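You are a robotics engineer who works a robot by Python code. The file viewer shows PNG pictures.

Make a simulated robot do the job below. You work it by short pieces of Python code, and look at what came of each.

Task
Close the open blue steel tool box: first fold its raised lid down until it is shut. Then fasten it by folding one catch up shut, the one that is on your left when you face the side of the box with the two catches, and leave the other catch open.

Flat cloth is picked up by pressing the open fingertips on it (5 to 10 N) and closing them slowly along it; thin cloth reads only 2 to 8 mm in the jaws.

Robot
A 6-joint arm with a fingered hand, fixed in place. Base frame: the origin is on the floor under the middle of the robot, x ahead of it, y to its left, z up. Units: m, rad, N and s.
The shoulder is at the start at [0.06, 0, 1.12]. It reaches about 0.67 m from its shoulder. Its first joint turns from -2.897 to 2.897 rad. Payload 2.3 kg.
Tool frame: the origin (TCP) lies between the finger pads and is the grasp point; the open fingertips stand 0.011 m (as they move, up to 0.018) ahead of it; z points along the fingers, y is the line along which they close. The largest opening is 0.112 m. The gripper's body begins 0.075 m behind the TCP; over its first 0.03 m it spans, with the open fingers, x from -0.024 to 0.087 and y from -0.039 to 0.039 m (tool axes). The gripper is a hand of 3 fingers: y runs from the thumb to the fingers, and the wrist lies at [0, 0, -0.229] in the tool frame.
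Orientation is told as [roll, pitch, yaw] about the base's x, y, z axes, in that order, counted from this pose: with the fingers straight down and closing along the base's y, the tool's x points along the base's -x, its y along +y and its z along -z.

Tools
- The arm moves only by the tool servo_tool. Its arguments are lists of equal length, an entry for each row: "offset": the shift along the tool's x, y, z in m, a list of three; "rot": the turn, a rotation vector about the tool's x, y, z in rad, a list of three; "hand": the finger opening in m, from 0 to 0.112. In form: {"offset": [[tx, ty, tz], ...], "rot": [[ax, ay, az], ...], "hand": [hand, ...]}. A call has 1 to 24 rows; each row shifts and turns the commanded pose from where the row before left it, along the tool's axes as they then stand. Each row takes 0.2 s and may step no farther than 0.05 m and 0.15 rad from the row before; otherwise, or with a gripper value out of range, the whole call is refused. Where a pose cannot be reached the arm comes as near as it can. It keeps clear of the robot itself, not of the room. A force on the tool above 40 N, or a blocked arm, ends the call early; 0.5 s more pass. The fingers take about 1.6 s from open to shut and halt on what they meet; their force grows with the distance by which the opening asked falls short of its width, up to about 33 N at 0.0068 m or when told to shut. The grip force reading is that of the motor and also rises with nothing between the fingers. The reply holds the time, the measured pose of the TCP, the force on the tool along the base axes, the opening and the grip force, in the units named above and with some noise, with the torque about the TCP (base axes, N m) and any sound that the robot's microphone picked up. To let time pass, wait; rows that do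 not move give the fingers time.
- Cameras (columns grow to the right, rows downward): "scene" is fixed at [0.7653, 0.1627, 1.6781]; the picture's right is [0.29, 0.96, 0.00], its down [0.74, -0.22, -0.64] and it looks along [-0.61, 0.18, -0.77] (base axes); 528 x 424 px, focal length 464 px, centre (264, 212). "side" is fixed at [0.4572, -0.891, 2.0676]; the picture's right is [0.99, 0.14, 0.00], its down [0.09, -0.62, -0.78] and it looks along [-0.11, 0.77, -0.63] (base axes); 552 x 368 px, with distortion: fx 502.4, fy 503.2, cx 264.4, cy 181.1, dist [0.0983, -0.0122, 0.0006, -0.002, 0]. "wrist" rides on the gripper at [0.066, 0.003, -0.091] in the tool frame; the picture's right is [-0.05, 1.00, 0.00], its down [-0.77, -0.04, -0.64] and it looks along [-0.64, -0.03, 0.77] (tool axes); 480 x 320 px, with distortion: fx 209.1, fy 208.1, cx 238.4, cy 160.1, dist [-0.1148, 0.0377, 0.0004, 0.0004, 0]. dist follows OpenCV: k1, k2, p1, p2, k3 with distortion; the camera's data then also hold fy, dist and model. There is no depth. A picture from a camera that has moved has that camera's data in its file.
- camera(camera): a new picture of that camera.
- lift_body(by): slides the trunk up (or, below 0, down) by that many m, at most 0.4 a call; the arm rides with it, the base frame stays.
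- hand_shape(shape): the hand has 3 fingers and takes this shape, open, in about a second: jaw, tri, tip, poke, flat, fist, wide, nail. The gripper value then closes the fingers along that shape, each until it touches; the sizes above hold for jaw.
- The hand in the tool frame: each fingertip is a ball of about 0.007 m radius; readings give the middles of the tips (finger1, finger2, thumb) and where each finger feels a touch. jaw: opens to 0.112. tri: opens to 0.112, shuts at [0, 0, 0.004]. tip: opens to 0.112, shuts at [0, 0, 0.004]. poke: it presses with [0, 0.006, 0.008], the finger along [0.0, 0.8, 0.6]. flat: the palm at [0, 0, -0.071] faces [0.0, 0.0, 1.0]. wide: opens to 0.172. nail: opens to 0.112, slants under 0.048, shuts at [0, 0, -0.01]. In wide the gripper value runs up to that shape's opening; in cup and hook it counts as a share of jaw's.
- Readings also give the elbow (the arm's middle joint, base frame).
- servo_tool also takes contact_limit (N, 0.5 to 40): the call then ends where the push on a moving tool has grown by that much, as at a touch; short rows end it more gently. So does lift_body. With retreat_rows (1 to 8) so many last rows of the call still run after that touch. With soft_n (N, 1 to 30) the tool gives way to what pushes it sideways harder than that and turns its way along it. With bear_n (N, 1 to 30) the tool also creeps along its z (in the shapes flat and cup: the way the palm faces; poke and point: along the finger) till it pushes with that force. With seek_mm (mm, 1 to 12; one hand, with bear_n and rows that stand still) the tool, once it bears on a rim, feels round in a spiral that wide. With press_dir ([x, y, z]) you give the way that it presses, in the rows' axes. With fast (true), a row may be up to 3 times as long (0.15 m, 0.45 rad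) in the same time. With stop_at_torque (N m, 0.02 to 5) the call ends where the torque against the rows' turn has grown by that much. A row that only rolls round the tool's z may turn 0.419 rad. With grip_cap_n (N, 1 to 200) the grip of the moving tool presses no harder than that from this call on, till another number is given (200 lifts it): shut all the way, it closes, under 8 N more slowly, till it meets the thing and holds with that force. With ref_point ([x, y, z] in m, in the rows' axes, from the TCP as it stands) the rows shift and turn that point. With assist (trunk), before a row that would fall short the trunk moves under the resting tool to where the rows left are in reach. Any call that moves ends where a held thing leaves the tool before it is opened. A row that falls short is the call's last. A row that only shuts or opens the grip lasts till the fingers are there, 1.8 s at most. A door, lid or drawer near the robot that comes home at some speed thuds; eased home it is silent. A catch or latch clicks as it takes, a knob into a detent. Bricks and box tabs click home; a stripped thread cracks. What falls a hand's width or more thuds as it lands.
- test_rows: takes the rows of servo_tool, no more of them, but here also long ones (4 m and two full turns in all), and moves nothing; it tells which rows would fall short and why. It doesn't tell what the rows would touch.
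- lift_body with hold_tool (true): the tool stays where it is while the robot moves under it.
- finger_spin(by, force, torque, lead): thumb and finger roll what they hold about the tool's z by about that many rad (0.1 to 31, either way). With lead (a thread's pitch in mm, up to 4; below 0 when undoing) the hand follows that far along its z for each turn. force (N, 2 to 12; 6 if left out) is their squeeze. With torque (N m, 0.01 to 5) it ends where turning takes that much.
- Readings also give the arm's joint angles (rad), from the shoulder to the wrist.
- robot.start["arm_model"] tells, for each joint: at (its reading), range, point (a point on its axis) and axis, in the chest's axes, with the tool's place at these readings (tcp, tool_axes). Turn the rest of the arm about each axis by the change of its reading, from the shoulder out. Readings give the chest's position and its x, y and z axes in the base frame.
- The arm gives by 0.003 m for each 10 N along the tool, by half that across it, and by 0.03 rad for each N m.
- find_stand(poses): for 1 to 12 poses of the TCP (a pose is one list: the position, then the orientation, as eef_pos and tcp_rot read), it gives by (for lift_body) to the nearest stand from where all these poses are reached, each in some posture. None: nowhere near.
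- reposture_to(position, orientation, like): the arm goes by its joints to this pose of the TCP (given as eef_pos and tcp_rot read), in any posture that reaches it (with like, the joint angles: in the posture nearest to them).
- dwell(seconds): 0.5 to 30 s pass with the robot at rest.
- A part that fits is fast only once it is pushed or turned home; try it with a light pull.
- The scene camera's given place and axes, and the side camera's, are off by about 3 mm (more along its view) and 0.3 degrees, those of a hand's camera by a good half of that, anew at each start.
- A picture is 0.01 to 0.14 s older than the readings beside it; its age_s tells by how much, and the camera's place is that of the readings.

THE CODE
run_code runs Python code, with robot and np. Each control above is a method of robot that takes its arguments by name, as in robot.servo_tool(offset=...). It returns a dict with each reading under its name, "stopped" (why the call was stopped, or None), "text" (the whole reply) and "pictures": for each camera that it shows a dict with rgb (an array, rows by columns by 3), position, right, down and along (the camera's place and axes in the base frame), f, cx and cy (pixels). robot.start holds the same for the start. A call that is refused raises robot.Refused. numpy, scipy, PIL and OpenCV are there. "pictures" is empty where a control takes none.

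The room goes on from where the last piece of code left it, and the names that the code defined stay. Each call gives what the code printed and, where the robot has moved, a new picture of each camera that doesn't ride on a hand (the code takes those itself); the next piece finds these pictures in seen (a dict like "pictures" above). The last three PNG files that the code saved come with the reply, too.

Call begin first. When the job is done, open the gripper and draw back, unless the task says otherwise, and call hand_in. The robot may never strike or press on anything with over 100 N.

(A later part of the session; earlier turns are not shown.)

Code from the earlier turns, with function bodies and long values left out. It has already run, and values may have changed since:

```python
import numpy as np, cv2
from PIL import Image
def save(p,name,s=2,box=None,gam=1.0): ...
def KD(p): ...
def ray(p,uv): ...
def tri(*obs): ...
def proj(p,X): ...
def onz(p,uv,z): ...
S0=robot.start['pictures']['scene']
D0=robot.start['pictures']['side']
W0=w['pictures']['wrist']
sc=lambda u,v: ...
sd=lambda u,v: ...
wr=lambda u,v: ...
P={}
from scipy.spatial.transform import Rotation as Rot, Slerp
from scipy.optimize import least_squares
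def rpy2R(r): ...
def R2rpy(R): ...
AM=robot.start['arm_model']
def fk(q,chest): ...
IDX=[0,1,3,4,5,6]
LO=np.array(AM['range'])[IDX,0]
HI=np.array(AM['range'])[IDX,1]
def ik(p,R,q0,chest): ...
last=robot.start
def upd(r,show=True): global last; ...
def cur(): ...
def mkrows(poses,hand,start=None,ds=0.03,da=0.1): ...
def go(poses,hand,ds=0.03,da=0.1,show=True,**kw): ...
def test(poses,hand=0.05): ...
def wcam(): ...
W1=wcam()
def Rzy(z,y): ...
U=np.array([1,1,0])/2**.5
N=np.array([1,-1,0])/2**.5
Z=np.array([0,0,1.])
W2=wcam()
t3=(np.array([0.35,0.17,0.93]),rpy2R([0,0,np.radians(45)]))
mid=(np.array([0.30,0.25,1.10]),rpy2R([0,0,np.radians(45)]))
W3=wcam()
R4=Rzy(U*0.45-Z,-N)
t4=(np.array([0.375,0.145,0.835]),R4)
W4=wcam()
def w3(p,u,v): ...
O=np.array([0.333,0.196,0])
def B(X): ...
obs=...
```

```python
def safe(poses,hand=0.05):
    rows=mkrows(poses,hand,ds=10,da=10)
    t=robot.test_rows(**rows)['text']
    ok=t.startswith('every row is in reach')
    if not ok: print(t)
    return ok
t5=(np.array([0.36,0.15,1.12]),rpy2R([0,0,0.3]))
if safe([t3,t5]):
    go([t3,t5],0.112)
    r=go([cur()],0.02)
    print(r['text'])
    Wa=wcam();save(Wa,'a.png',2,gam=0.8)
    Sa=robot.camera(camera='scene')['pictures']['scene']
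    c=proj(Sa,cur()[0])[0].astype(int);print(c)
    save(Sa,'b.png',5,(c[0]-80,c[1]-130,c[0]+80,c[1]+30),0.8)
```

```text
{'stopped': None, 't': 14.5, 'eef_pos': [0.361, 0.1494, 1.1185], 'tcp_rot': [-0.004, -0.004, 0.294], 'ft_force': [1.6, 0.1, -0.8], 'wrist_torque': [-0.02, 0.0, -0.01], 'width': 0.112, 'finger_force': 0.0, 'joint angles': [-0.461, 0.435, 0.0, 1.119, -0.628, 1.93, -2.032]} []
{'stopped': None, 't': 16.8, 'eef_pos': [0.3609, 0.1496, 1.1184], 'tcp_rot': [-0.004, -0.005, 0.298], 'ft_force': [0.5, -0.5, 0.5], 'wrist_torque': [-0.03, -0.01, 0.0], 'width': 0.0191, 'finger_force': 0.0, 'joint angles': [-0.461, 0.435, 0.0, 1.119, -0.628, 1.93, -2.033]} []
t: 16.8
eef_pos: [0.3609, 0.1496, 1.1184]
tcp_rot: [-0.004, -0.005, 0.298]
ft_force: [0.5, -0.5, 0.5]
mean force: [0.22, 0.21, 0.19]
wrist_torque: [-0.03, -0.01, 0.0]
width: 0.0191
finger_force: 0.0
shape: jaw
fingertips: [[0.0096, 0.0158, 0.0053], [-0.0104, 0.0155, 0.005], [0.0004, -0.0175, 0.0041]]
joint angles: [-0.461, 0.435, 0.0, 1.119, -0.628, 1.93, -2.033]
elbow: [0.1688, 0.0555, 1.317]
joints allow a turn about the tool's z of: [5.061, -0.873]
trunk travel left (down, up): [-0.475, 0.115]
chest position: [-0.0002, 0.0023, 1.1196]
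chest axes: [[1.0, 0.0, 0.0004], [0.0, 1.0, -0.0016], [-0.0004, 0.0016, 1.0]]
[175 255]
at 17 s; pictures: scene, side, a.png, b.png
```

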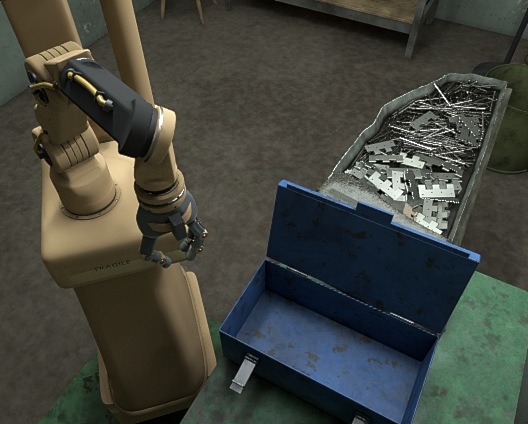

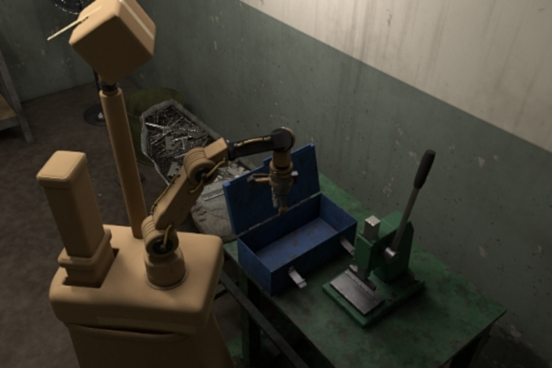

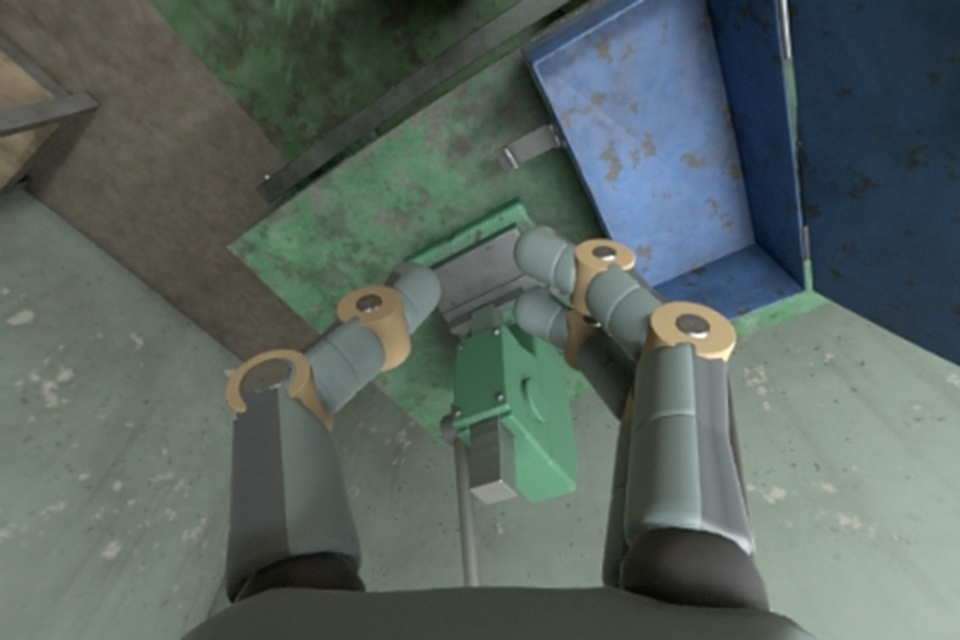

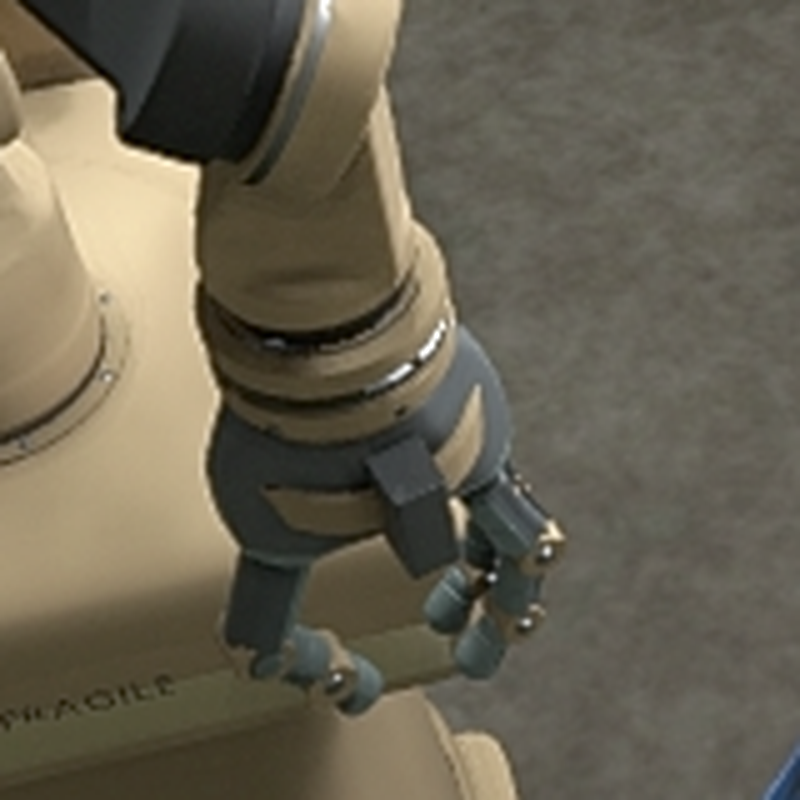

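```python
pc,Rc=cur()
def intool(W,uv,x):
    o,d=ray(W,uv);o=Rc.T@(o-pc);d=Rc.T@d
    return o+d*(x-o[0])/d[0]
for n,uv,x in [('th dip',(369,302),.008),('th pip',(267,376),.009),('f dip',(604,253),.018),('f pip',(692,324),.019),('th base',(297,580),.005)]:
    print(n,intool(Wa,(uv[0]/2,uv[1]/2),x))
for n,o in dict(boltlow=[w3(W1,287,443),w3(W2,20,285)],b2=[w3(W2,93,282),w3(W4,530,700),w3(W3,484,707)],b3=[w3(W1,281,535),(Wa,(499/2,397/2))],
   headback=[w3(W2,215,568),(Wa,(575/2,488/2))],ramc=[w3(W1,227,686),(Wa,(516/2,495/2))]).items():
    X,e=tri(*o);print(n,B(X),e)
```

```text
th dip [ 0.008  -0.0257 -0.0104]
th pip [ 0.009  -0.0417 -0.0356]
f dip [ 0.018   0.0306 -0.0081]
f pip [ 0.019   0.0402 -0.0354]
th base [ 0.005  -0.0248 -0.0721]
boltlow [0.2062 0.2063 0.8573] [0.0004 0.0004]
b2 [0.2086 0.1592 0.856 ] [0.001  0.0017 0.0019]
b3 [0.2035 0.1568 0.9537] [0. 0.]
headback [0.3798 0.1516 0.9704] [0.0021 0.0021]
ramc [0.2458 0.1656 1.0326] [0.0009 0.0009]
at 17 s; pictures: none, as the robot has not moved
```

```python
def Wd(u,n,z): return O+u*U+n*N+z*Z
def nzline(obs):
    A=[];b=[]
    for p,uv in obs:
        o,d=ray(p,uv);o=B(o)[1:];d=np.array([d@N,d[2]]);d/=np.linalg.norm(d);m=np.array([-d[1],d[0]]);A.append(m);b.append(m@o)
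    x=np.linalg.lstsq(np.array(A),np.array(b),rcond=None)[0];return x,np.array(A)@x-b
print('hinge',nzline([w3(W1,853,250),w3(W3,1235,420),w3(W4,1400,438),(Wa,(785/2,30/2))]))
X,e=tri(w3(W1,881,128),w3(W3,1362,222));print(B(X),e)
print('inner top edge',nzline([w3(W1,1000,530),w3(W2,766,250),sc(600,222)]))
H=np.array([-0.198,0.7995])
def lidpt(u,r,t,th): 
    return Wd(u,H[0]+r*np.cos(th)-t*np.sin(th),H[1]+r*np.sin(th)+t*np.cos(th))
def boxedges(f,a,b):
    E=[]
    import itertools
    for c in itertools.product([0,1],repeat=3):
        for k in range(3):
            if c[k]==0:
                d=list(c);d[k]=1
                E.append((f(*[(a,b)[c[i]][i] for i in range(3)]),f(*[(a,b)[d[i]][i] for i in range(3)])))
    return E
def overlay(p,name,E,s=3,box=None,gam=0.8):
    im=(255*(p['rgb']/255.)**gam).astype(np.uint8)
    im=cv2.resize(im,None,fx=s,fy=s,interpolation=cv2.INTER_CUBIC)
    for a,b in E:
        X=a+np.linspace(0,1,25)[:,None]*(b-a)
        Y=(X-p['position'])@np.array([p['right'],p['down'],p['along']]).T
        ok=(Y[:,2]>0.02)&(np.hypot(Y[:,0],Y[:,1])<1.8*Y[:,2])
        if ok.sum()<2: continue
        q=(proj(p,X[ok])+.5)*s-.5
        cv2.polylines(im,[np.round(q*8).astype(np.int32)],False,(255,60,30),1,cv2.LINE_AA,3)
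    if box: im=im[box[1]*s:box[3]*s,box[0]*s:box[2]*s]
    Image.fromarray(im).save(name)
def model(th):
    f=lambda u,r,t:lidpt(u,r,t,th)
    return boxedges(Wd,(-0.003,-0.194,0.677),(0.393,0.002,0.798))+boxedges(f,(-0.003,0.004,0),(0.393,0.2,0.02))+boxedges(f,(0.16,0.2,0),(0.23,0.228,0.005))
th0=np.radians(106)
overlay(W1,'a.png',model(th0));overlay(W2,'b.png',model(th0),5,(170,0,340,230));overlay(S0,'c.png',model(th0),4,(200,160,500,424))
```

```text
hinge (array([-0.1965,  0.8023]), array([-0.0003,  0.0017, -0.001 , -0.0005]))
[-0.0035 -0.2001  0.8055] [0.0002 0.0002]
inner top edge (array([-0.2536,  0.9891]), array([-0.0002,  0.    ,  0.0002]))
at 17 s; pictures: a.png, b.png, c.png
```

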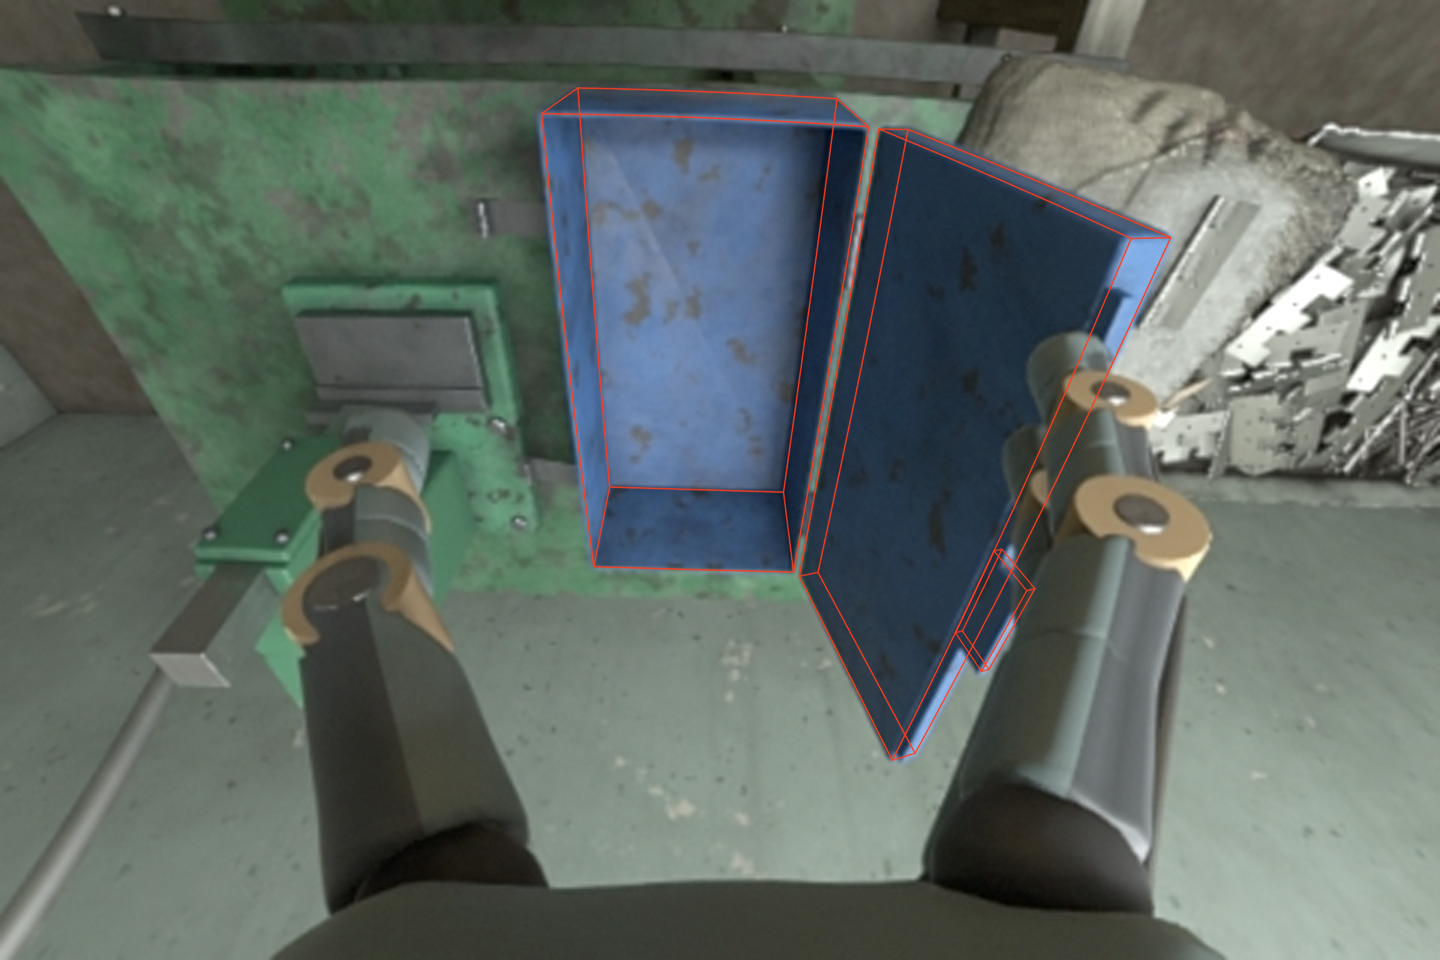

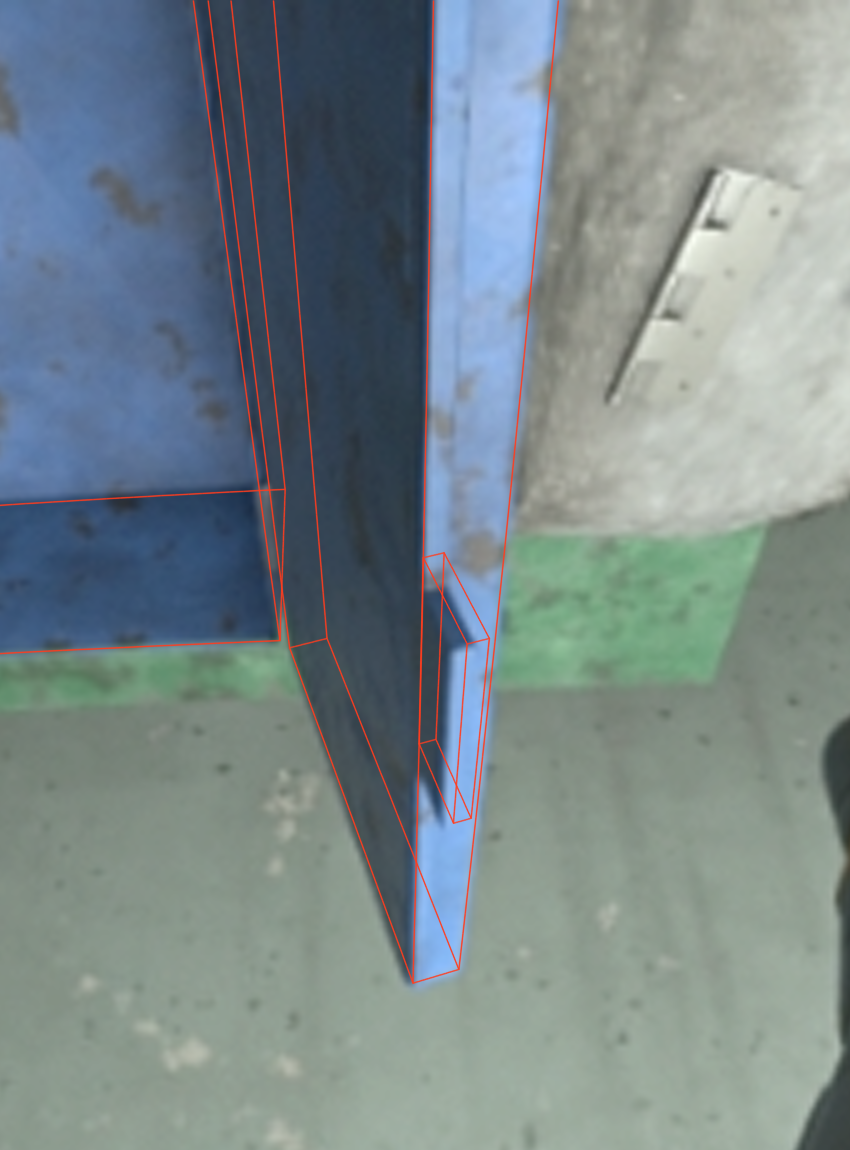

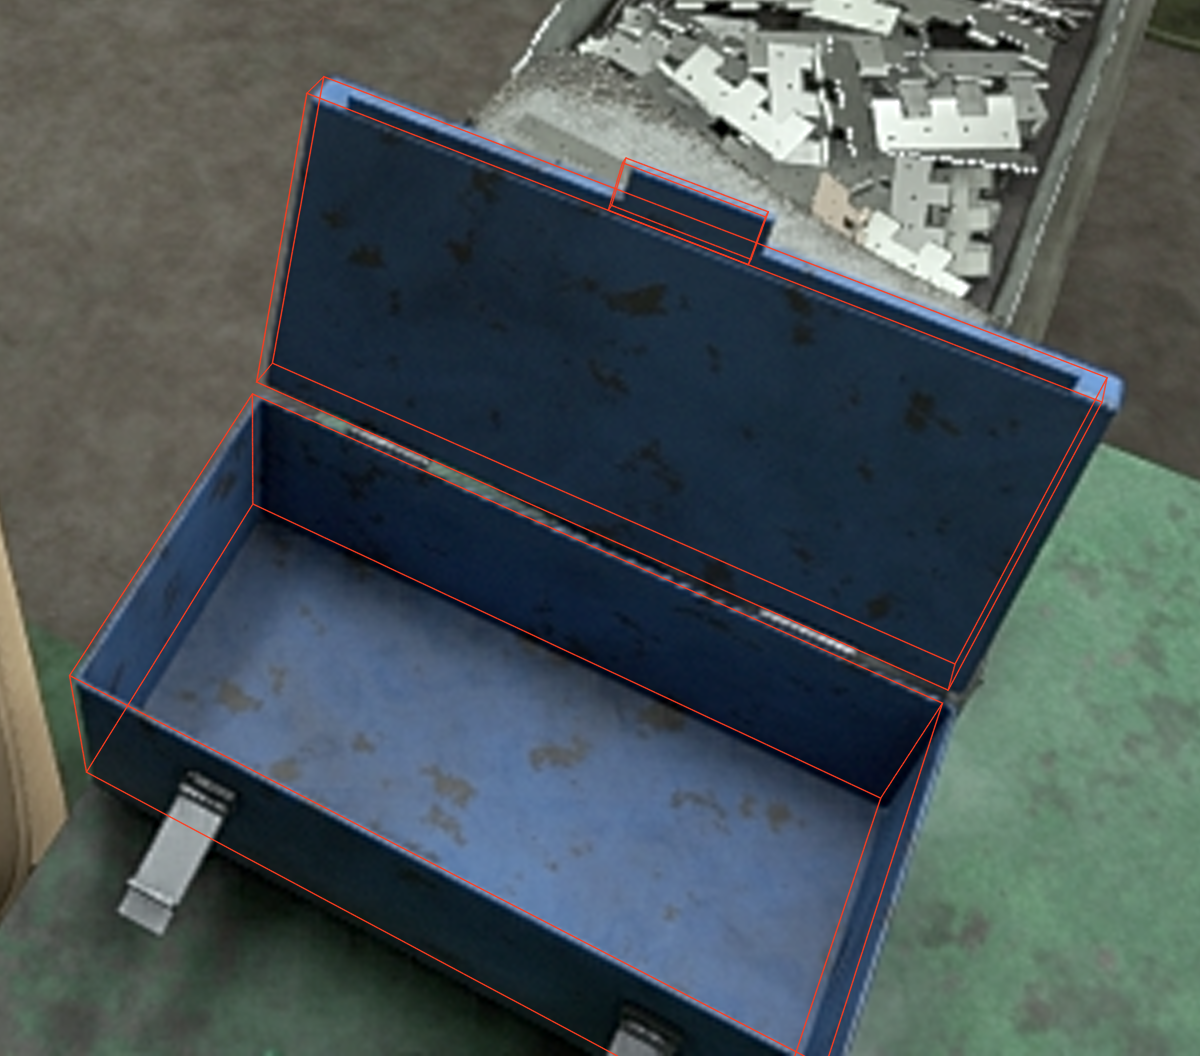

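```python
H=np.array([-0.1975,0.8000])
def hand_sph(w):
    a=(w-0.019)/(0.112-0.019)
    tip=np.array([w/2+0.007,0.004]);dip=np.array([0.028+a*0.030,-0.009-a*0.005]);pip=np.array([0.041+a*0.007,-0.035-a*0.002]);bs=np.array([0.027,-0.072])
    ch=[(tip,.007),(dip,.008),((dip+pip)/2,.008),(pip,.010),((pip+bs)/2,.010)]
    S=[]
    for x,sg in [(0,-1),(0.01,1),(-0.01,1)]:
        for p,r in ch: S.append([x,sg*p[0],p[1],r])
    S+=[[0,.015,-.097,.03],[0,-.015,-.097,.03],[.07,0,-.095,.022],[.05,0,-.12,.015],[-.04,0,-.09,.018],[0,0,-.13,.037],[0,0,-.17,.037],[0,0,-.229,.042]]
    return np.array(S)
def sdbox(X,a,b):
    a=np.array(a);b=np.array(b);q=np.abs(X-(a+b)/2)-(b-a)/2
    return np.linalg.norm(np.maximum(q,0),axis=1)+np.minimum(q.max(1),0)
def Bv(X): 
    d=X-O;return np.c_[d@U,d@N,d[:,2]]
def Lv(Xb,th):
    n=Xb[:,1]-H[0];z=Xb[:,2]-H[1]
    return np.c_[Xb[:,0],n*np.cos(th)+z*np.sin(th),-n*np.sin(th)+z*np.cos(th)]
FIX=dict(head=((0.195,0.14,0.84),(0.39,0.225,0.98)),ram=((0.21,0.12,0.70),(0.39,0.25,0.85)),ram2=((0.21,0.16,0.9),(0.25,0.2,1.04)),pbase=((0.148,0.082,0.6),(0.39,0.28,0.72)),
   table=((-0.015,-0.3,0.5),(0.5,0.6,0.677)),catchL=((0.06,0,0.73),(0.09,0.08,0.765)),catchR=((0.30,0,0.73),(0.33,0.08,0.765)))
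BODY=((-0.003,-0.194,0.677),(0.393,0.002,0.798))
def clear(p,R,w,th):
    S=hand_sph(w);X=Bv(p+S[:,:3]@R.T);L=Lv(X,th);r=S[:,3]
    return dict(body=sdbox(X,*BODY)-r,slab=sdbox(L,(-0.003,0.004,0),(0.393,0.2,0.02))-r,lip=sdbox(L,(0.015,0.19,0),(0.375,0.206,0.008))-r,tab=sdbox(L,(0.165,0.19,0),(0.228,0.226,0.005))-r,
       **{k:sdbox(X,*v)-r for k,v in FIX.items()}),L
# fast fk
AX=np.array(AM['axis']);AX[IDX]/=np.linalg.norm(AX[IDX],axis=1)[:,None];PT=np.array(AM['point']);AT=np.array(AM['at']);TA=np.array(AM['tool_axes']).T;TC=np.array(AM['tcp'])
KS=[np.array([[0,-a[2],a[1]],[a[2],0,-a[0]],[-a[1],a[0],0]]) for a in AX]
def fk6(x,h):
    R=np.eye(3);t=np.array([0,0.002,h])
    for j,i in enumerate(IDX):
        d=x[j]-AT[i];M=np.eye(3)+np.sin(d)*KS[i]+(1-np.cos(d))*KS[i]@KS[i]
        t=t+R@(PT[i]-M@PT[i]);R=R@M
    return t+R@TC,R@TA
def res1(x,th,h,w):
    p,R=fk6(x,h);c,L=clear(p,R,w,th)
    r=[(L[0]-[0.19,0.2165,-0.008])*[50,500,500]]
    m=np.ones(len(L))*0.004;m[15:]=0.025
    for k in ['slab','lip','tab','body']:
        mm=m.copy()
        if k in('tab','lip','slab'): mm[0]=0;mm[1]=0.002
        r.append(np.maximum(mm-c[k],0)*300)
    for k in FIX: r.append(np.maximum(0.025-c[k],0)*200)
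    mi=-np.sin(th)*N+np.cos(th)*Z
    r.append([(1-R[:,1]@mi)*2, max(0,0.45-abs(x[4]))*5, max(0,0.35-x[2])*5, max(0,0.012-L[5,2])*300,max(0,0.012-L[10,2])*300])
    r.append(np.maximum(x-(HI-0.25),0)*10);r.append(np.maximum(LO+0.25-x,0)*10)
    return np.concatenate(r)
import time
def plan(h,w,x0,ths):
    out=[];x=x0
    for i,th in enumerate(ths):
        xp=x.copy()
        s=least_squares(lambda y:np.r_[res1(y,th,h,w),(y-xp)*(0.1 if i==0 else 0.7)],x,max_nfev=60)
        x=s.x;out.append((th,x.copy(),np.linalg.norm(res1(x,th,h,w))))
    return out
ths=np.radians([106,95,85,70,55,40,25,12,0])
t=time.time()
for h in [1.12,1.04]:
    o=plan(h,0.032,np.array([-1.2,0.9,0.5,0,1.2,-2.0]),ths)
    print(h)
    for th,x,e in o:
        p,R=fk6(x,h);c,L=clear(p,R,0.032,th)
        print(round(np.degrees(th)),x.round(2),round(e,2),'z',np.array([R[:,2]@U,R[:,2]@N,R[2,2]]).round(2),'y',np.array([R[:,1]@U,R[:,1]@N,R[2,1]]).round(2),L[5].round(3),L[10].round(3))
print(time.time()-t)
```

```text
1.12
106 [-1.31  1.21  0.4  -0.7   1.17 -1.47] 0.05 z [ 0.6   0.01 -0.8 ] y [-0.18 -0.97 -0.15] [0.174 0.216 0.036] [0.19  0.229 0.037]
95 [-1.25  1.17  0.43 -0.72  1.24 -1.46] 0.01 z [ 0.56  0.08 -0.82] y [-0.07 -0.99 -0.14] [0.179 0.209 0.037] [0.195 0.22  0.039]
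85 [-1.18  1.16  0.45 -0.71  1.28 -1.44] 0.04 z [ 0.52  0.12 -0.85] y [ 0.03 -0.99 -0.11] [0.183 0.202 0.036] [0.2   0.212 0.038]
70 [-1.03  1.16  0.45 -0.6   1.31 -1.44] 0.16 z [ 0.45  0.09 -0.89] y [ 0.19 -0.98 -0.01] [0.19  0.196 0.034] [0.208 0.206 0.034]
55 [-0.85  1.2   0.44 -0.35  1.29 -1.52] 0.28 z [ 0.39 -0.03 -0.92] y [ 0.31 -0.94  0.16] [0.196 0.193 0.032] [0.213 0.203 0.031]
40 [-0.63  1.33  0.38  0.02  1.28 -1.72] 0.3 z [ 0.4  -0.26 -0.88] y [ 0.37 -0.83  0.42] [0.199 0.194 0.033] [0.216 0.205 0.03 ]
25 [-0.45  1.51  0.35  0.41  1.22 -1.95] 0.28 z [ 0.49 -0.45 -0.75] y [ 0.39 -0.66  0.65] [0.2   0.196 0.033] [0.215 0.208 0.03 ]
12 [-0.35  1.7   0.35  0.8   1.12 -2.13] 0.24 z [ 0.62 -0.52 -0.58] y [ 0.4  -0.43  0.81] [0.201 0.198 0.033] [0.215 0.212 0.031]
0 [-0.31  1.81  0.48  1.25  1.01 -2.26] 0.38 z [ 0.76 -0.47 -0.46] y [ 0.47 -0.1   0.88] [0.201 0.203 0.034] [0.211 0.221 0.031]
1.04
106 [-1.26  1.06  0.35 -0.56  1.29 -1.76] 0.12 z [ 0.61 -0.12 -0.78] y [-0.3  -0.95 -0.09] [0.169 0.218 0.034] [0.184 0.231 0.036]
95 [-1.23  1.04  0.35 -0.68  1.34 -1.42] 0.02 z [ 0.63 -0.   -0.78] y [ 0.04 -1.    0.03] [0.184 0.216 0.039] [0.199 0.228 0.037]
85 [-1.16  1.02  0.37 -0.7   1.39 -1.42] 0.02 z [ 0.6   0.06 -0.8 ] y [ 0.13 -0.99  0.02] [0.188 0.208 0.038] [0.204 0.22  0.037]
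70 [-1.04  1.02  0.4  -0.63  1.42 -1.43] 0.14 z [ 0.54  0.08 -0.84] y [ 0.24 -0.97  0.07] [0.193 0.198 0.035] [0.209 0.21  0.034]
55 [-0.85  1.06  0.39 -0.42  1.42 -1.51] 0.26 z [ 0.47 -0.02 -0.88] y [ 0.34 -0.92  0.2 ] [0.197 0.194 0.033] [0.214 0.206 0.031]
40 [-0.63  1.16  0.36 -0.06  1.43 -1.7 ] 0.28 z [ 0.44 -0.25 -0.86] y [ 0.37 -0.82  0.43] [0.199 0.195 0.033] [0.215 0.206 0.03 ]
25 [-0.45  1.33  0.35  0.29  1.39 -1.89] 0.27 z [ 0.48 -0.45 -0.75] y [ 0.38 -0.66  0.65] [0.2   0.196 0.033] [0.215 0.208 0.031]
12 [-0.34  1.51  0.35  0.61  1.34 -2.03] 0.25 z [ 0.57 -0.57 -0.6 ] y [ 0.39 -0.46  0.8 ] [0.2   0.197 0.033] [0.215 0.21  0.031]
0 [-0.28  1.68  0.35  0.91  1.27 -2.1 ] 0.23 z [ 0.67 -0.59 -0.45] y [ 0.42 -0.21  0.89] [0.203 0.199 0.034] [0.215 0.215 0.032]
1.6365060806274414
at 17 s; pictures: none, as the robot has not moved
```

```python
def wof(th): return float(np.interp(np.degrees(th),[60,80],[0.030,0.012]))
def res2(x,th,h):
    w=wof(th);p,R=fk6(x,h);c,L=clear(p,R,w,th)
    r=[(L[0]-[0.192,0.2155,-0.008])*[100,600,600]]
    m=np.ones(len(L))*0.004;m[15:]=0.025
    for k in ['slab','lip','tab','body']:
        mm=m.copy()
        if k in('tab','lip','slab'): mm[0]=0;mm[1]=0.003
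        if k=='tab': mm[5]=mm[10]=0.001
        r.append(np.maximum(mm-c[k],0)*300)
    for k in FIX: r.append(np.maximum(0.025-c[k],0)*200)
    mi=-np.sin(th)*N+np.cos(th)*Z
    r.append([(1-R[:,1]@mi)*2, max(0,0.45-abs(x[4]))*5, max(0,0.45-x[2])*5, max(0,0.012-L[5,2])*300,max(0,0.012-L[10,2])*300])
    r.append(np.maximum(x-(HI-0.25),0)*10);r.append(np.maximum(LO+0.25-x,0)*10)
    return np.concatenate(r)
degs=np.array([105.5,100,95,90,85,80,75,70,65,60,55,50,45,40,35,30,25,20,15,10,5,0]);ths=np.radians(degs)
h=1.1195
o=plan(h,0.032,np.array([-1.2,0.9,0.5,0,1.2,-2.0]),ths)
X0=np.array([a[1] for a in o])
def allres(v):
    X=v.reshape(-1,6)
    return np.concatenate([res2(X[i],ths[i],h) for i in range(len(ths))]+[(np.diff(X,axis=0)*0.7).ravel(),(np.diff(X,2,axis=0)*6).ravel()])
t=time.time();s=least_squares(allres,X0.ravel(),max_nfev=15);XL=s.x.reshape(-1,6);print(time.time()-t)
LP=[fk6(x,h) for x in XL]
for th,x,(p,R) in zip(ths,XL,LP):
    c,L=clear(p,R,wof(th),th)
    print(round(np.degrees(th)),x.round(2),'z',np.array([R[:,2]@U,R[:,2]@N,R[2,2]]).round(2),L[0].round(3),L[5].round(3),L[10].round(3),'min',round(min(v[15:].min() for v in c.values()),3),round(min(v[1:15].min() for v in c.values()),3))
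Rs=LP[0][1]
pc0=lidpt(0.192,0.2155,0.0025,ths[0]);pc0=LP[0][0]
rad0=np.cos(ths[0])*N+np.sin(ths[0])*Z
pre=(LP[0][0]+rad0*0.05-U*0.02,Rs)
via=(np.array([0.27,0.36,1.13]),Slerp([0,1],Rot.from_matrix([cur()[1],Rs]))(0.6).as_matrix())
print(safe([via,pre]+LP))
```

```text
22.28879165649414
106 [-1.3   1.19  0.45 -0.74  1.13 -1.19] z [ 0.62  0.04 -0.78] [ 0.192  0.216 -0.008] [0.185 0.216 0.019] [0.2   0.228 0.016] min 0.025 0.004
100 [-1.25  1.16  0.45 -0.67  1.17 -1.25] z [ 0.58  0.03 -0.81] [ 0.192  0.216 -0.008] [0.186 0.215 0.019] [0.202 0.226 0.016] min 0.031 0.004
95 [-1.19  1.14  0.45 -0.59  1.21 -1.32] z [ 0.54  0.01 -0.84] [ 0.192  0.216 -0.008] [0.186 0.214 0.019] [0.203 0.224 0.016] min 0.035 0.004
90 [-1.13  1.13  0.45 -0.52  1.24 -1.38] z [ 0.51 -0.02 -0.86] [ 0.192  0.216 -0.008] [0.187 0.213 0.019] [0.204 0.223 0.016] min 0.039 0.004
85 [-1.06  1.12  0.45 -0.44  1.27 -1.45] z [ 0.47 -0.05 -0.88] [ 0.192  0.216 -0.008] [0.187 0.212 0.019] [0.204 0.222 0.016] min 0.043 0.004
80 [-0.99  1.12  0.45 -0.36  1.29 -1.52] z [ 0.45 -0.09 -0.89] [ 0.192  0.216 -0.008] [0.187 0.211 0.019] [0.205 0.22  0.016] min 0.046 0.004
75 [-0.93  1.13  0.45 -0.28  1.3  -1.59] z [ 0.42 -0.14 -0.89] [ 0.192  0.216 -0.008] [0.188 0.21  0.023] [0.206 0.219 0.021] min 0.048 0.004
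70 [-0.86  1.14  0.45 -0.19  1.31 -1.66] z [ 0.41 -0.19 -0.89] [ 0.192  0.216 -0.008] [0.189 0.209 0.028] [0.207 0.218 0.025] min 0.05 0.005
65 [-0.8   1.16  0.45 -0.1   1.32 -1.74] z [ 0.4  -0.25 -0.88] [ 0.192  0.216 -0.008] [0.19  0.208 0.032] [0.208 0.216 0.029] min 0.052 0.008
60 [-0.74  1.19  0.45 -0.01  1.32 -1.81] z [ 0.39 -0.3  -0.87] [ 0.192  0.216 -0.008] [0.191 0.207 0.036] [0.209 0.215 0.034] min 0.052 0.007
55 [-0.67  1.22  0.45  0.09  1.32 -1.89] z [ 0.4  -0.36 -0.85] [ 0.192  0.216 -0.008] [0.192 0.206 0.036] [0.21  0.214 0.034] min 0.051 0.007
50 [-0.6   1.26  0.46  0.19  1.31 -1.96] z [ 0.41 -0.41 -0.82] [ 0.192  0.216 -0.008] [0.192 0.205 0.036] [0.21  0.214 0.033] min 0.051 0.007
45 [-0.54  1.3   0.47  0.3   1.3  -2.02] z [ 0.43 -0.46 -0.78] [ 0.192  0.216 -0.008] [0.193 0.205 0.036] [0.211 0.214 0.033] min 0.05 0.006
40 [-0.49  1.35  0.48  0.42  1.28 -2.08] z [ 0.46 -0.51 -0.73] [ 0.192  0.216 -0.008] [0.194 0.205 0.036] [0.212 0.215 0.033] min 0.047 0.006
35 [-0.44  1.4   0.49  0.54  1.26 -2.14] z [ 0.49 -0.55 -0.68] [ 0.192  0.216 -0.008] [0.196 0.205 0.036] [0.212 0.216 0.032] min 0.043 0.006
30 [-0.39  1.46  0.51  0.66  1.23 -2.18] z [ 0.54 -0.57 -0.62] [ 0.192  0.216 -0.008] [0.198 0.206 0.036] [0.213 0.217 0.032] min 0.039 0.006
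25 [-0.36  1.52  0.53  0.8   1.2  -2.22] z [ 0.59 -0.58 -0.56] [ 0.192  0.216 -0.008] [0.2   0.206 0.036] [0.214 0.219 0.031] min 0.034 0.005
20 [-0.33  1.58  0.55  0.94  1.17 -2.25] z [ 0.65 -0.57 -0.51] [ 0.192  0.216 -0.008] [0.202 0.207 0.035] [0.215 0.221 0.03 ] min 0.03 0.005
15 [-0.31  1.64  0.57  1.09  1.13 -2.28] z [ 0.7  -0.55 -0.45] [ 0.192  0.216 -0.008] [0.204 0.209 0.035] [0.216 0.224 0.029] min 0.027 0.005
10 [-0.3   1.7   0.59  1.24  1.09 -2.29] z [ 0.76 -0.51 -0.41] [ 0.192  0.216 -0.008] [0.206 0.21  0.035] [0.216 0.227 0.029] min 0.025 0.004
5 [-0.31  1.76  0.61  1.4   1.05 -2.32] z [ 0.8  -0.46 -0.38] [ 0.192  0.216 -0.008] [0.207 0.212 0.034] [0.215 0.229 0.028] min 0.025 0.004
0 [-0.32  1.81  0.62  1.57  1.01 -2.34] z [ 0.84 -0.4  -0.36] [ 0.191  0.216 -0.008] [0.208 0.213 0.034] [0.214 0.231 0.028] min 0.026 0.004
True
at 17 s; pictures: scene, side
```

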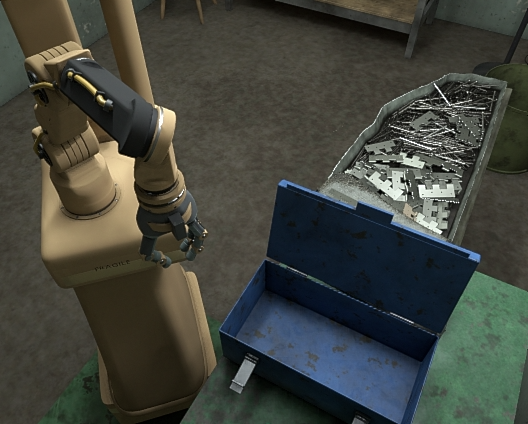

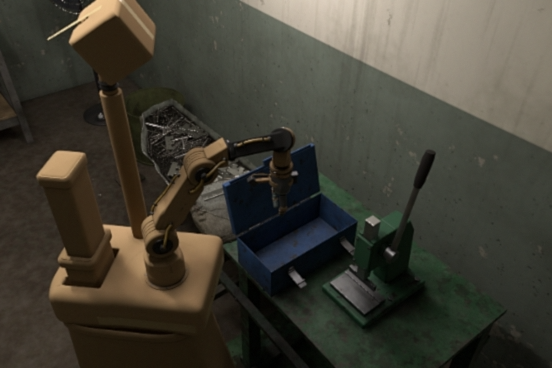

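```python
go([via,pre],0.05)
upd(robot.dwell(seconds=0.5))
print(pre[0],R2rpy(pre[1]))
W5=wcam();overlay(W5,'a.png',model(np.radians(105.8)));save(W5,'b.png',6,(160,60,340,220),0.8)
```

```text
{'stopped': None, 't': 20.2, 'eef_pos': [0.2574, 0.5125, 1.0628], 'tcp_rot': [-0.03, -0.662, 0.772], 'ft_force': [0.5, -0.5, -0.7], 'wrist_torque': [-0.01, 0.02, -0.01], 'width': 0.0496, 'finger_force': 0.1, 'joint angles': [-1.351, 1.105, 0.0, 0.384, -0.784, 1.325, -1.274]} []
{'stopped': None, 't': 20.7, 'eef_pos': [0.2575, 0.5128, 1.0626], 'tcp_rot': [-0.028, -0.664, 0.771], 'ft_force': [1.2, 0.0, -0.6], 'wrist_torque': [0.0, 0.02, -0.01], 'width': 0.0496, 'finger_force': 0.0, 'joint angles': [-1.351, 1.103, 0.0, 0.386, -0.782, 1.323, -1.274]} []
[0.2593 0.5097 1.0608] [-0.0353 -0.6674  0.7759]
at 21 s; pictures: scene, side, a.png, b.png
```

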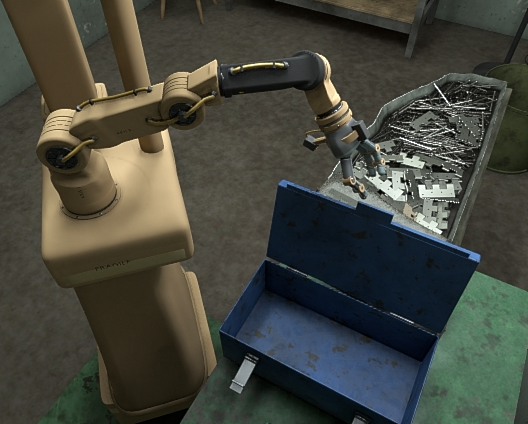

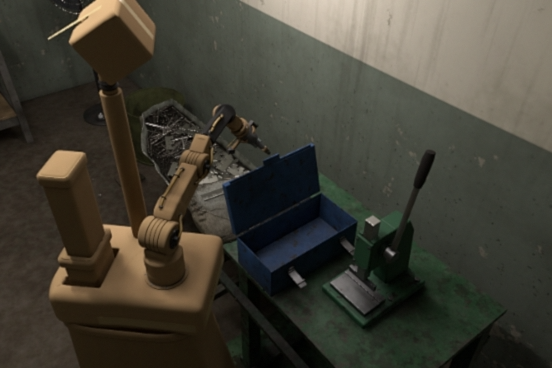

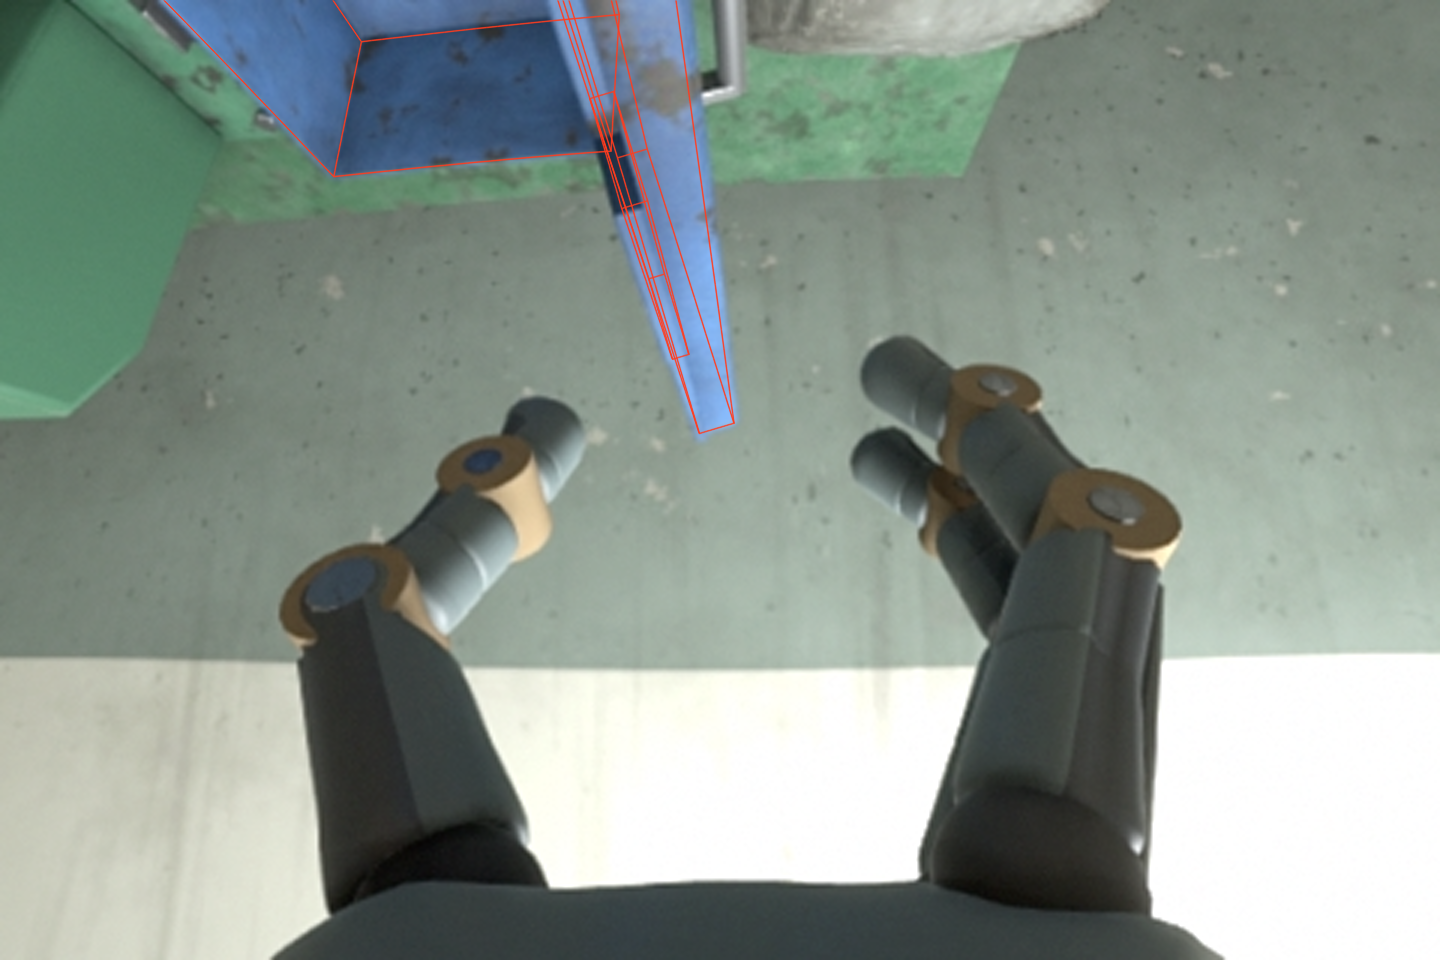

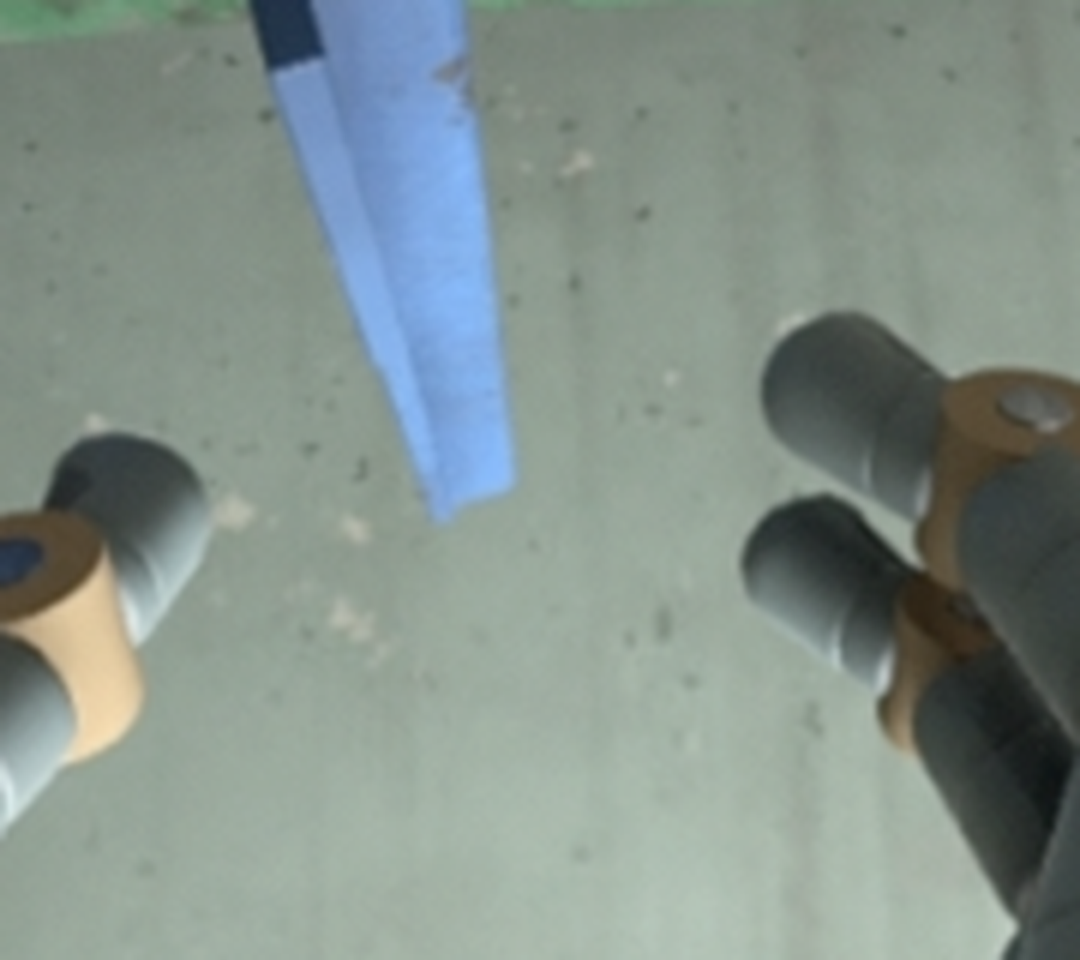

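```python
def rep(th=None):
    p,R=cur();T=Bv(p+np.array(last['fingertips'])@R.T)
    if th is None: print('tips',T)
    else: print('tips lid',Lv(T,th))
r=go([LP[0]],0.045,ds=0.01,contact_limit=4)
if not r['stopped']:
    r=go([LP[0]],0.013,grip_cap_n=6)
print(r['text']);rep(np.radians(105.8))
W6=wcam();save(W6,'b.png',6,(160,40,340,220),0.8)
```

```text
{'stopped': None, 't': 23.4, 'eef_pos': [0.2828, 0.5142, 1.0115], 'tcp_rot': [-0.042, -0.668, 0.778], 'ft_force': [0.9, 0.1, 0.8], 'wrist_torque': [0.01, -0.01, -0.04], 'width': 0.045, 'finger_force': 0.1, 'joint angles': [-1.297, 1.134, 0.0, 0.559, -0.731, 1.068, -1.148]} []
{'stopped': None, 't': 24.4, 'eef_pos': [0.2834, 0.5117, 1.0146], 'tcp_rot': [-0.036, -0.665, 0.783], 'ft_force': [0.4, 0.2, 0.9], 'wrist_torque': [-0.03, 0.01, -0.03], 'width': 0.0169, 'finger_force': 2.9, 'joint angles': [-1.295, 1.117, 0.0, 0.585, -0.721, 1.054, -1.148]} []
t: 24.4
eef_pos: [0.2834, 0.5117, 1.0146]
tcp_rot: [-0.036, -0.665, 0.783]
ft_force: [0.4, 0.2, 0.9]
wrist_torque: [-0.03, 0.01, -0.03]
width: 0.0169
finger_force: 2.9
shape: jaw
fingertips: [[0.01, 0.0139, 0.0038], [-0.0103, 0.014, 0.0037], [-0.0008, -0.0137, 0.0032]]
joint angles: [-1.295, 1.117, 0.0, 0.585, -0.721, 1.054, -1.148]
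elbow: [0.1191, 0.2109, 1.1921]
joints allow a turn about the tool's z of: [4.189, -1.745]
trunk travel left (down, up): [-0.475, 0.115]
chest position: [-0.0013, 0.0028, 1.1197]
chest axes: [[1.0, 0.0, 0.0009], [0.0, 1.0, -0.0026], [-0.0009, 0.0026, 1.0]]
tips lid [[ 0.183   0.2176  0.0159]
 [ 0.1989  0.2297  0.0126]
 [ 0.1904  0.2177 -0.0128]]
at 24 s; pictures: scene, side, b.png
```

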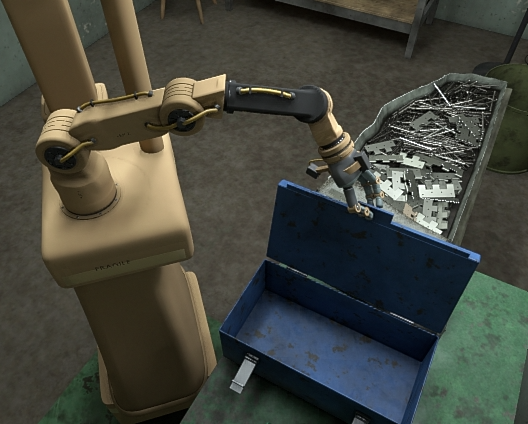

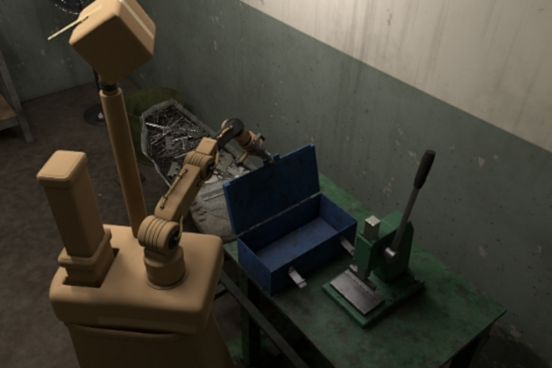

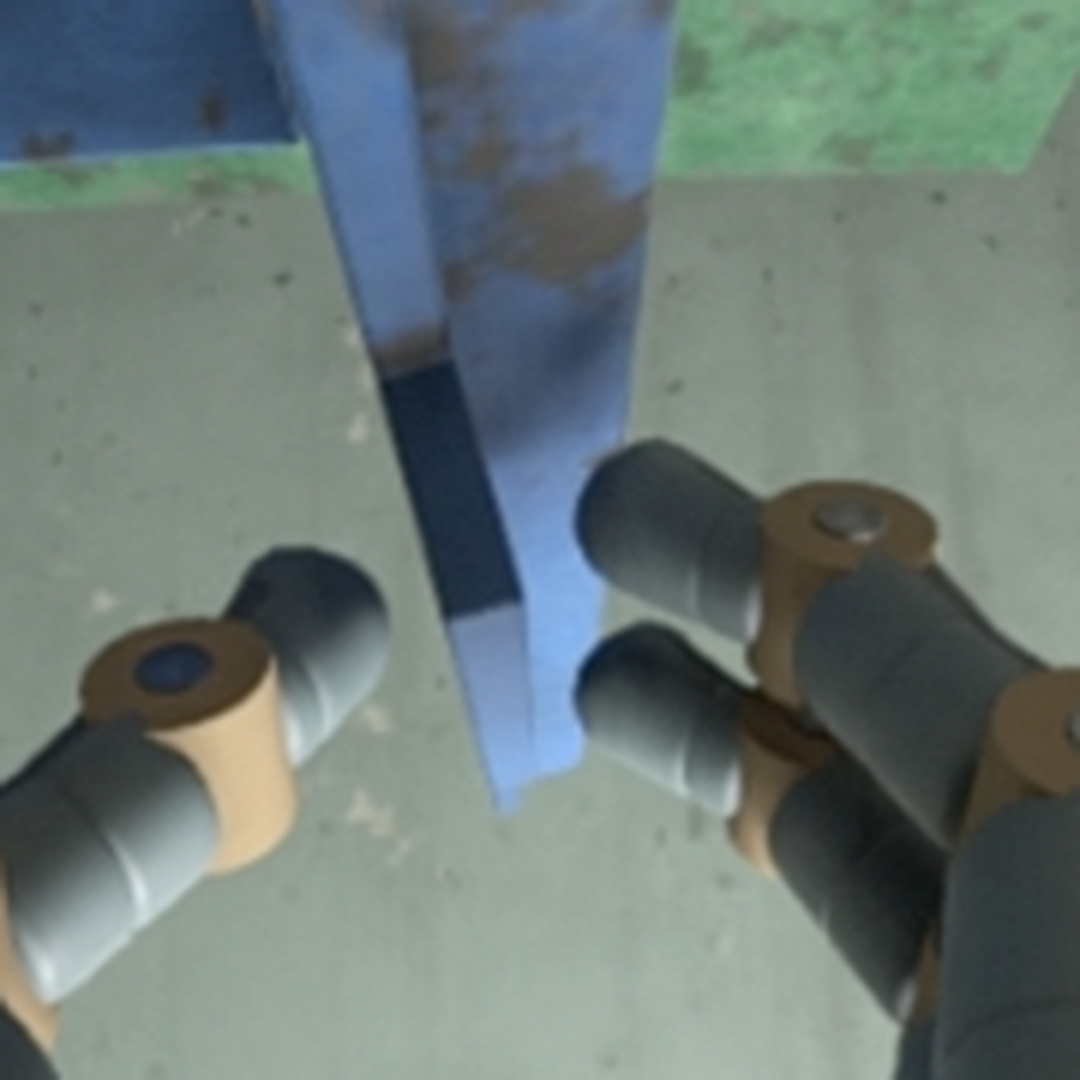

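```python
r=go(LP[1:6],0.013,ds=0.01,contact_limit=7)
r=upd(robot.dwell(seconds=0.6));print(r['text']);rep(ths[5])
W7=wcam();save(W7,'b.png',6,(160,40,340,220),0.8);overlay(W7,'a.png',model(ths[5]),2)
```

```text
{'stopped': None, 't': 28.7, 'eef_pos': [0.3519, 0.4496, 1.0162], 'tcp_rot': [0.205, -0.432, 0.529], 'ft_force': [0.1, -0.2, -0.6], 'wrist_torque': [0.0, -0.02, -0.02], 'width': 0.0143, 'finger_force': 0.1, 'joint angles': [-0.993, 1.089, 0.0, 0.527, -0.339, 1.23, -1.492]} []
{'stopped': None, 't': 29.5, 'eef_pos': [0.3524, 0.4492, 1.0161], 'tcp_rot': [0.205, -0.435, 0.531], 'ft_force': [-0.8, -0.7, -0.5], 'wrist_torque': [0.02, -0.01, 0.04], 'width': 0.0143, 'finger_force': 0.0, 'joint angles': [-0.991, 1.087, 0.0, 0.532, -0.339, 1.227, -1.492]} []
t: 29.5
eef_pos: [0.3524, 0.4492, 1.0161]
tcp_rot: [0.205, -0.435, 0.531]
ft_force: [-0.8, -0.7, -0.5]
mean force: [-0.02, -0.01, -0.03]
wrist_torque: [0.02, -0.01, 0.04]
width: 0.0143
finger_force: 0.0
shape: jaw
fingertips: [[0.0095, 0.013, 0.0037], [-0.0099, 0.0132, 0.005], [-0.0008, -0.0137, 0.0032]]
joint angles: [-0.991, 1.087, 0.0, 0.532, -0.339, 1.227, -1.492]
elbow: [0.1782, 0.1807, 1.2012]
trunk travel left (down, up): [-0.475, 0.115]
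chest position: [-0.0009, 0.0026, 1.1197]
chest axes: [[1.0, 0.0, 0.0005], [0.0, 1.0, -0.0024], [-0.0005, 0.0024, 1.0]]
tips lid [[ 0.1882  0.211   0.0199]
 [ 0.2059  0.2186  0.017 ]
 [ 0.1927  0.2157 -0.008 ]]
at 30 s; pictures: scene, side, b.png, a.png
```

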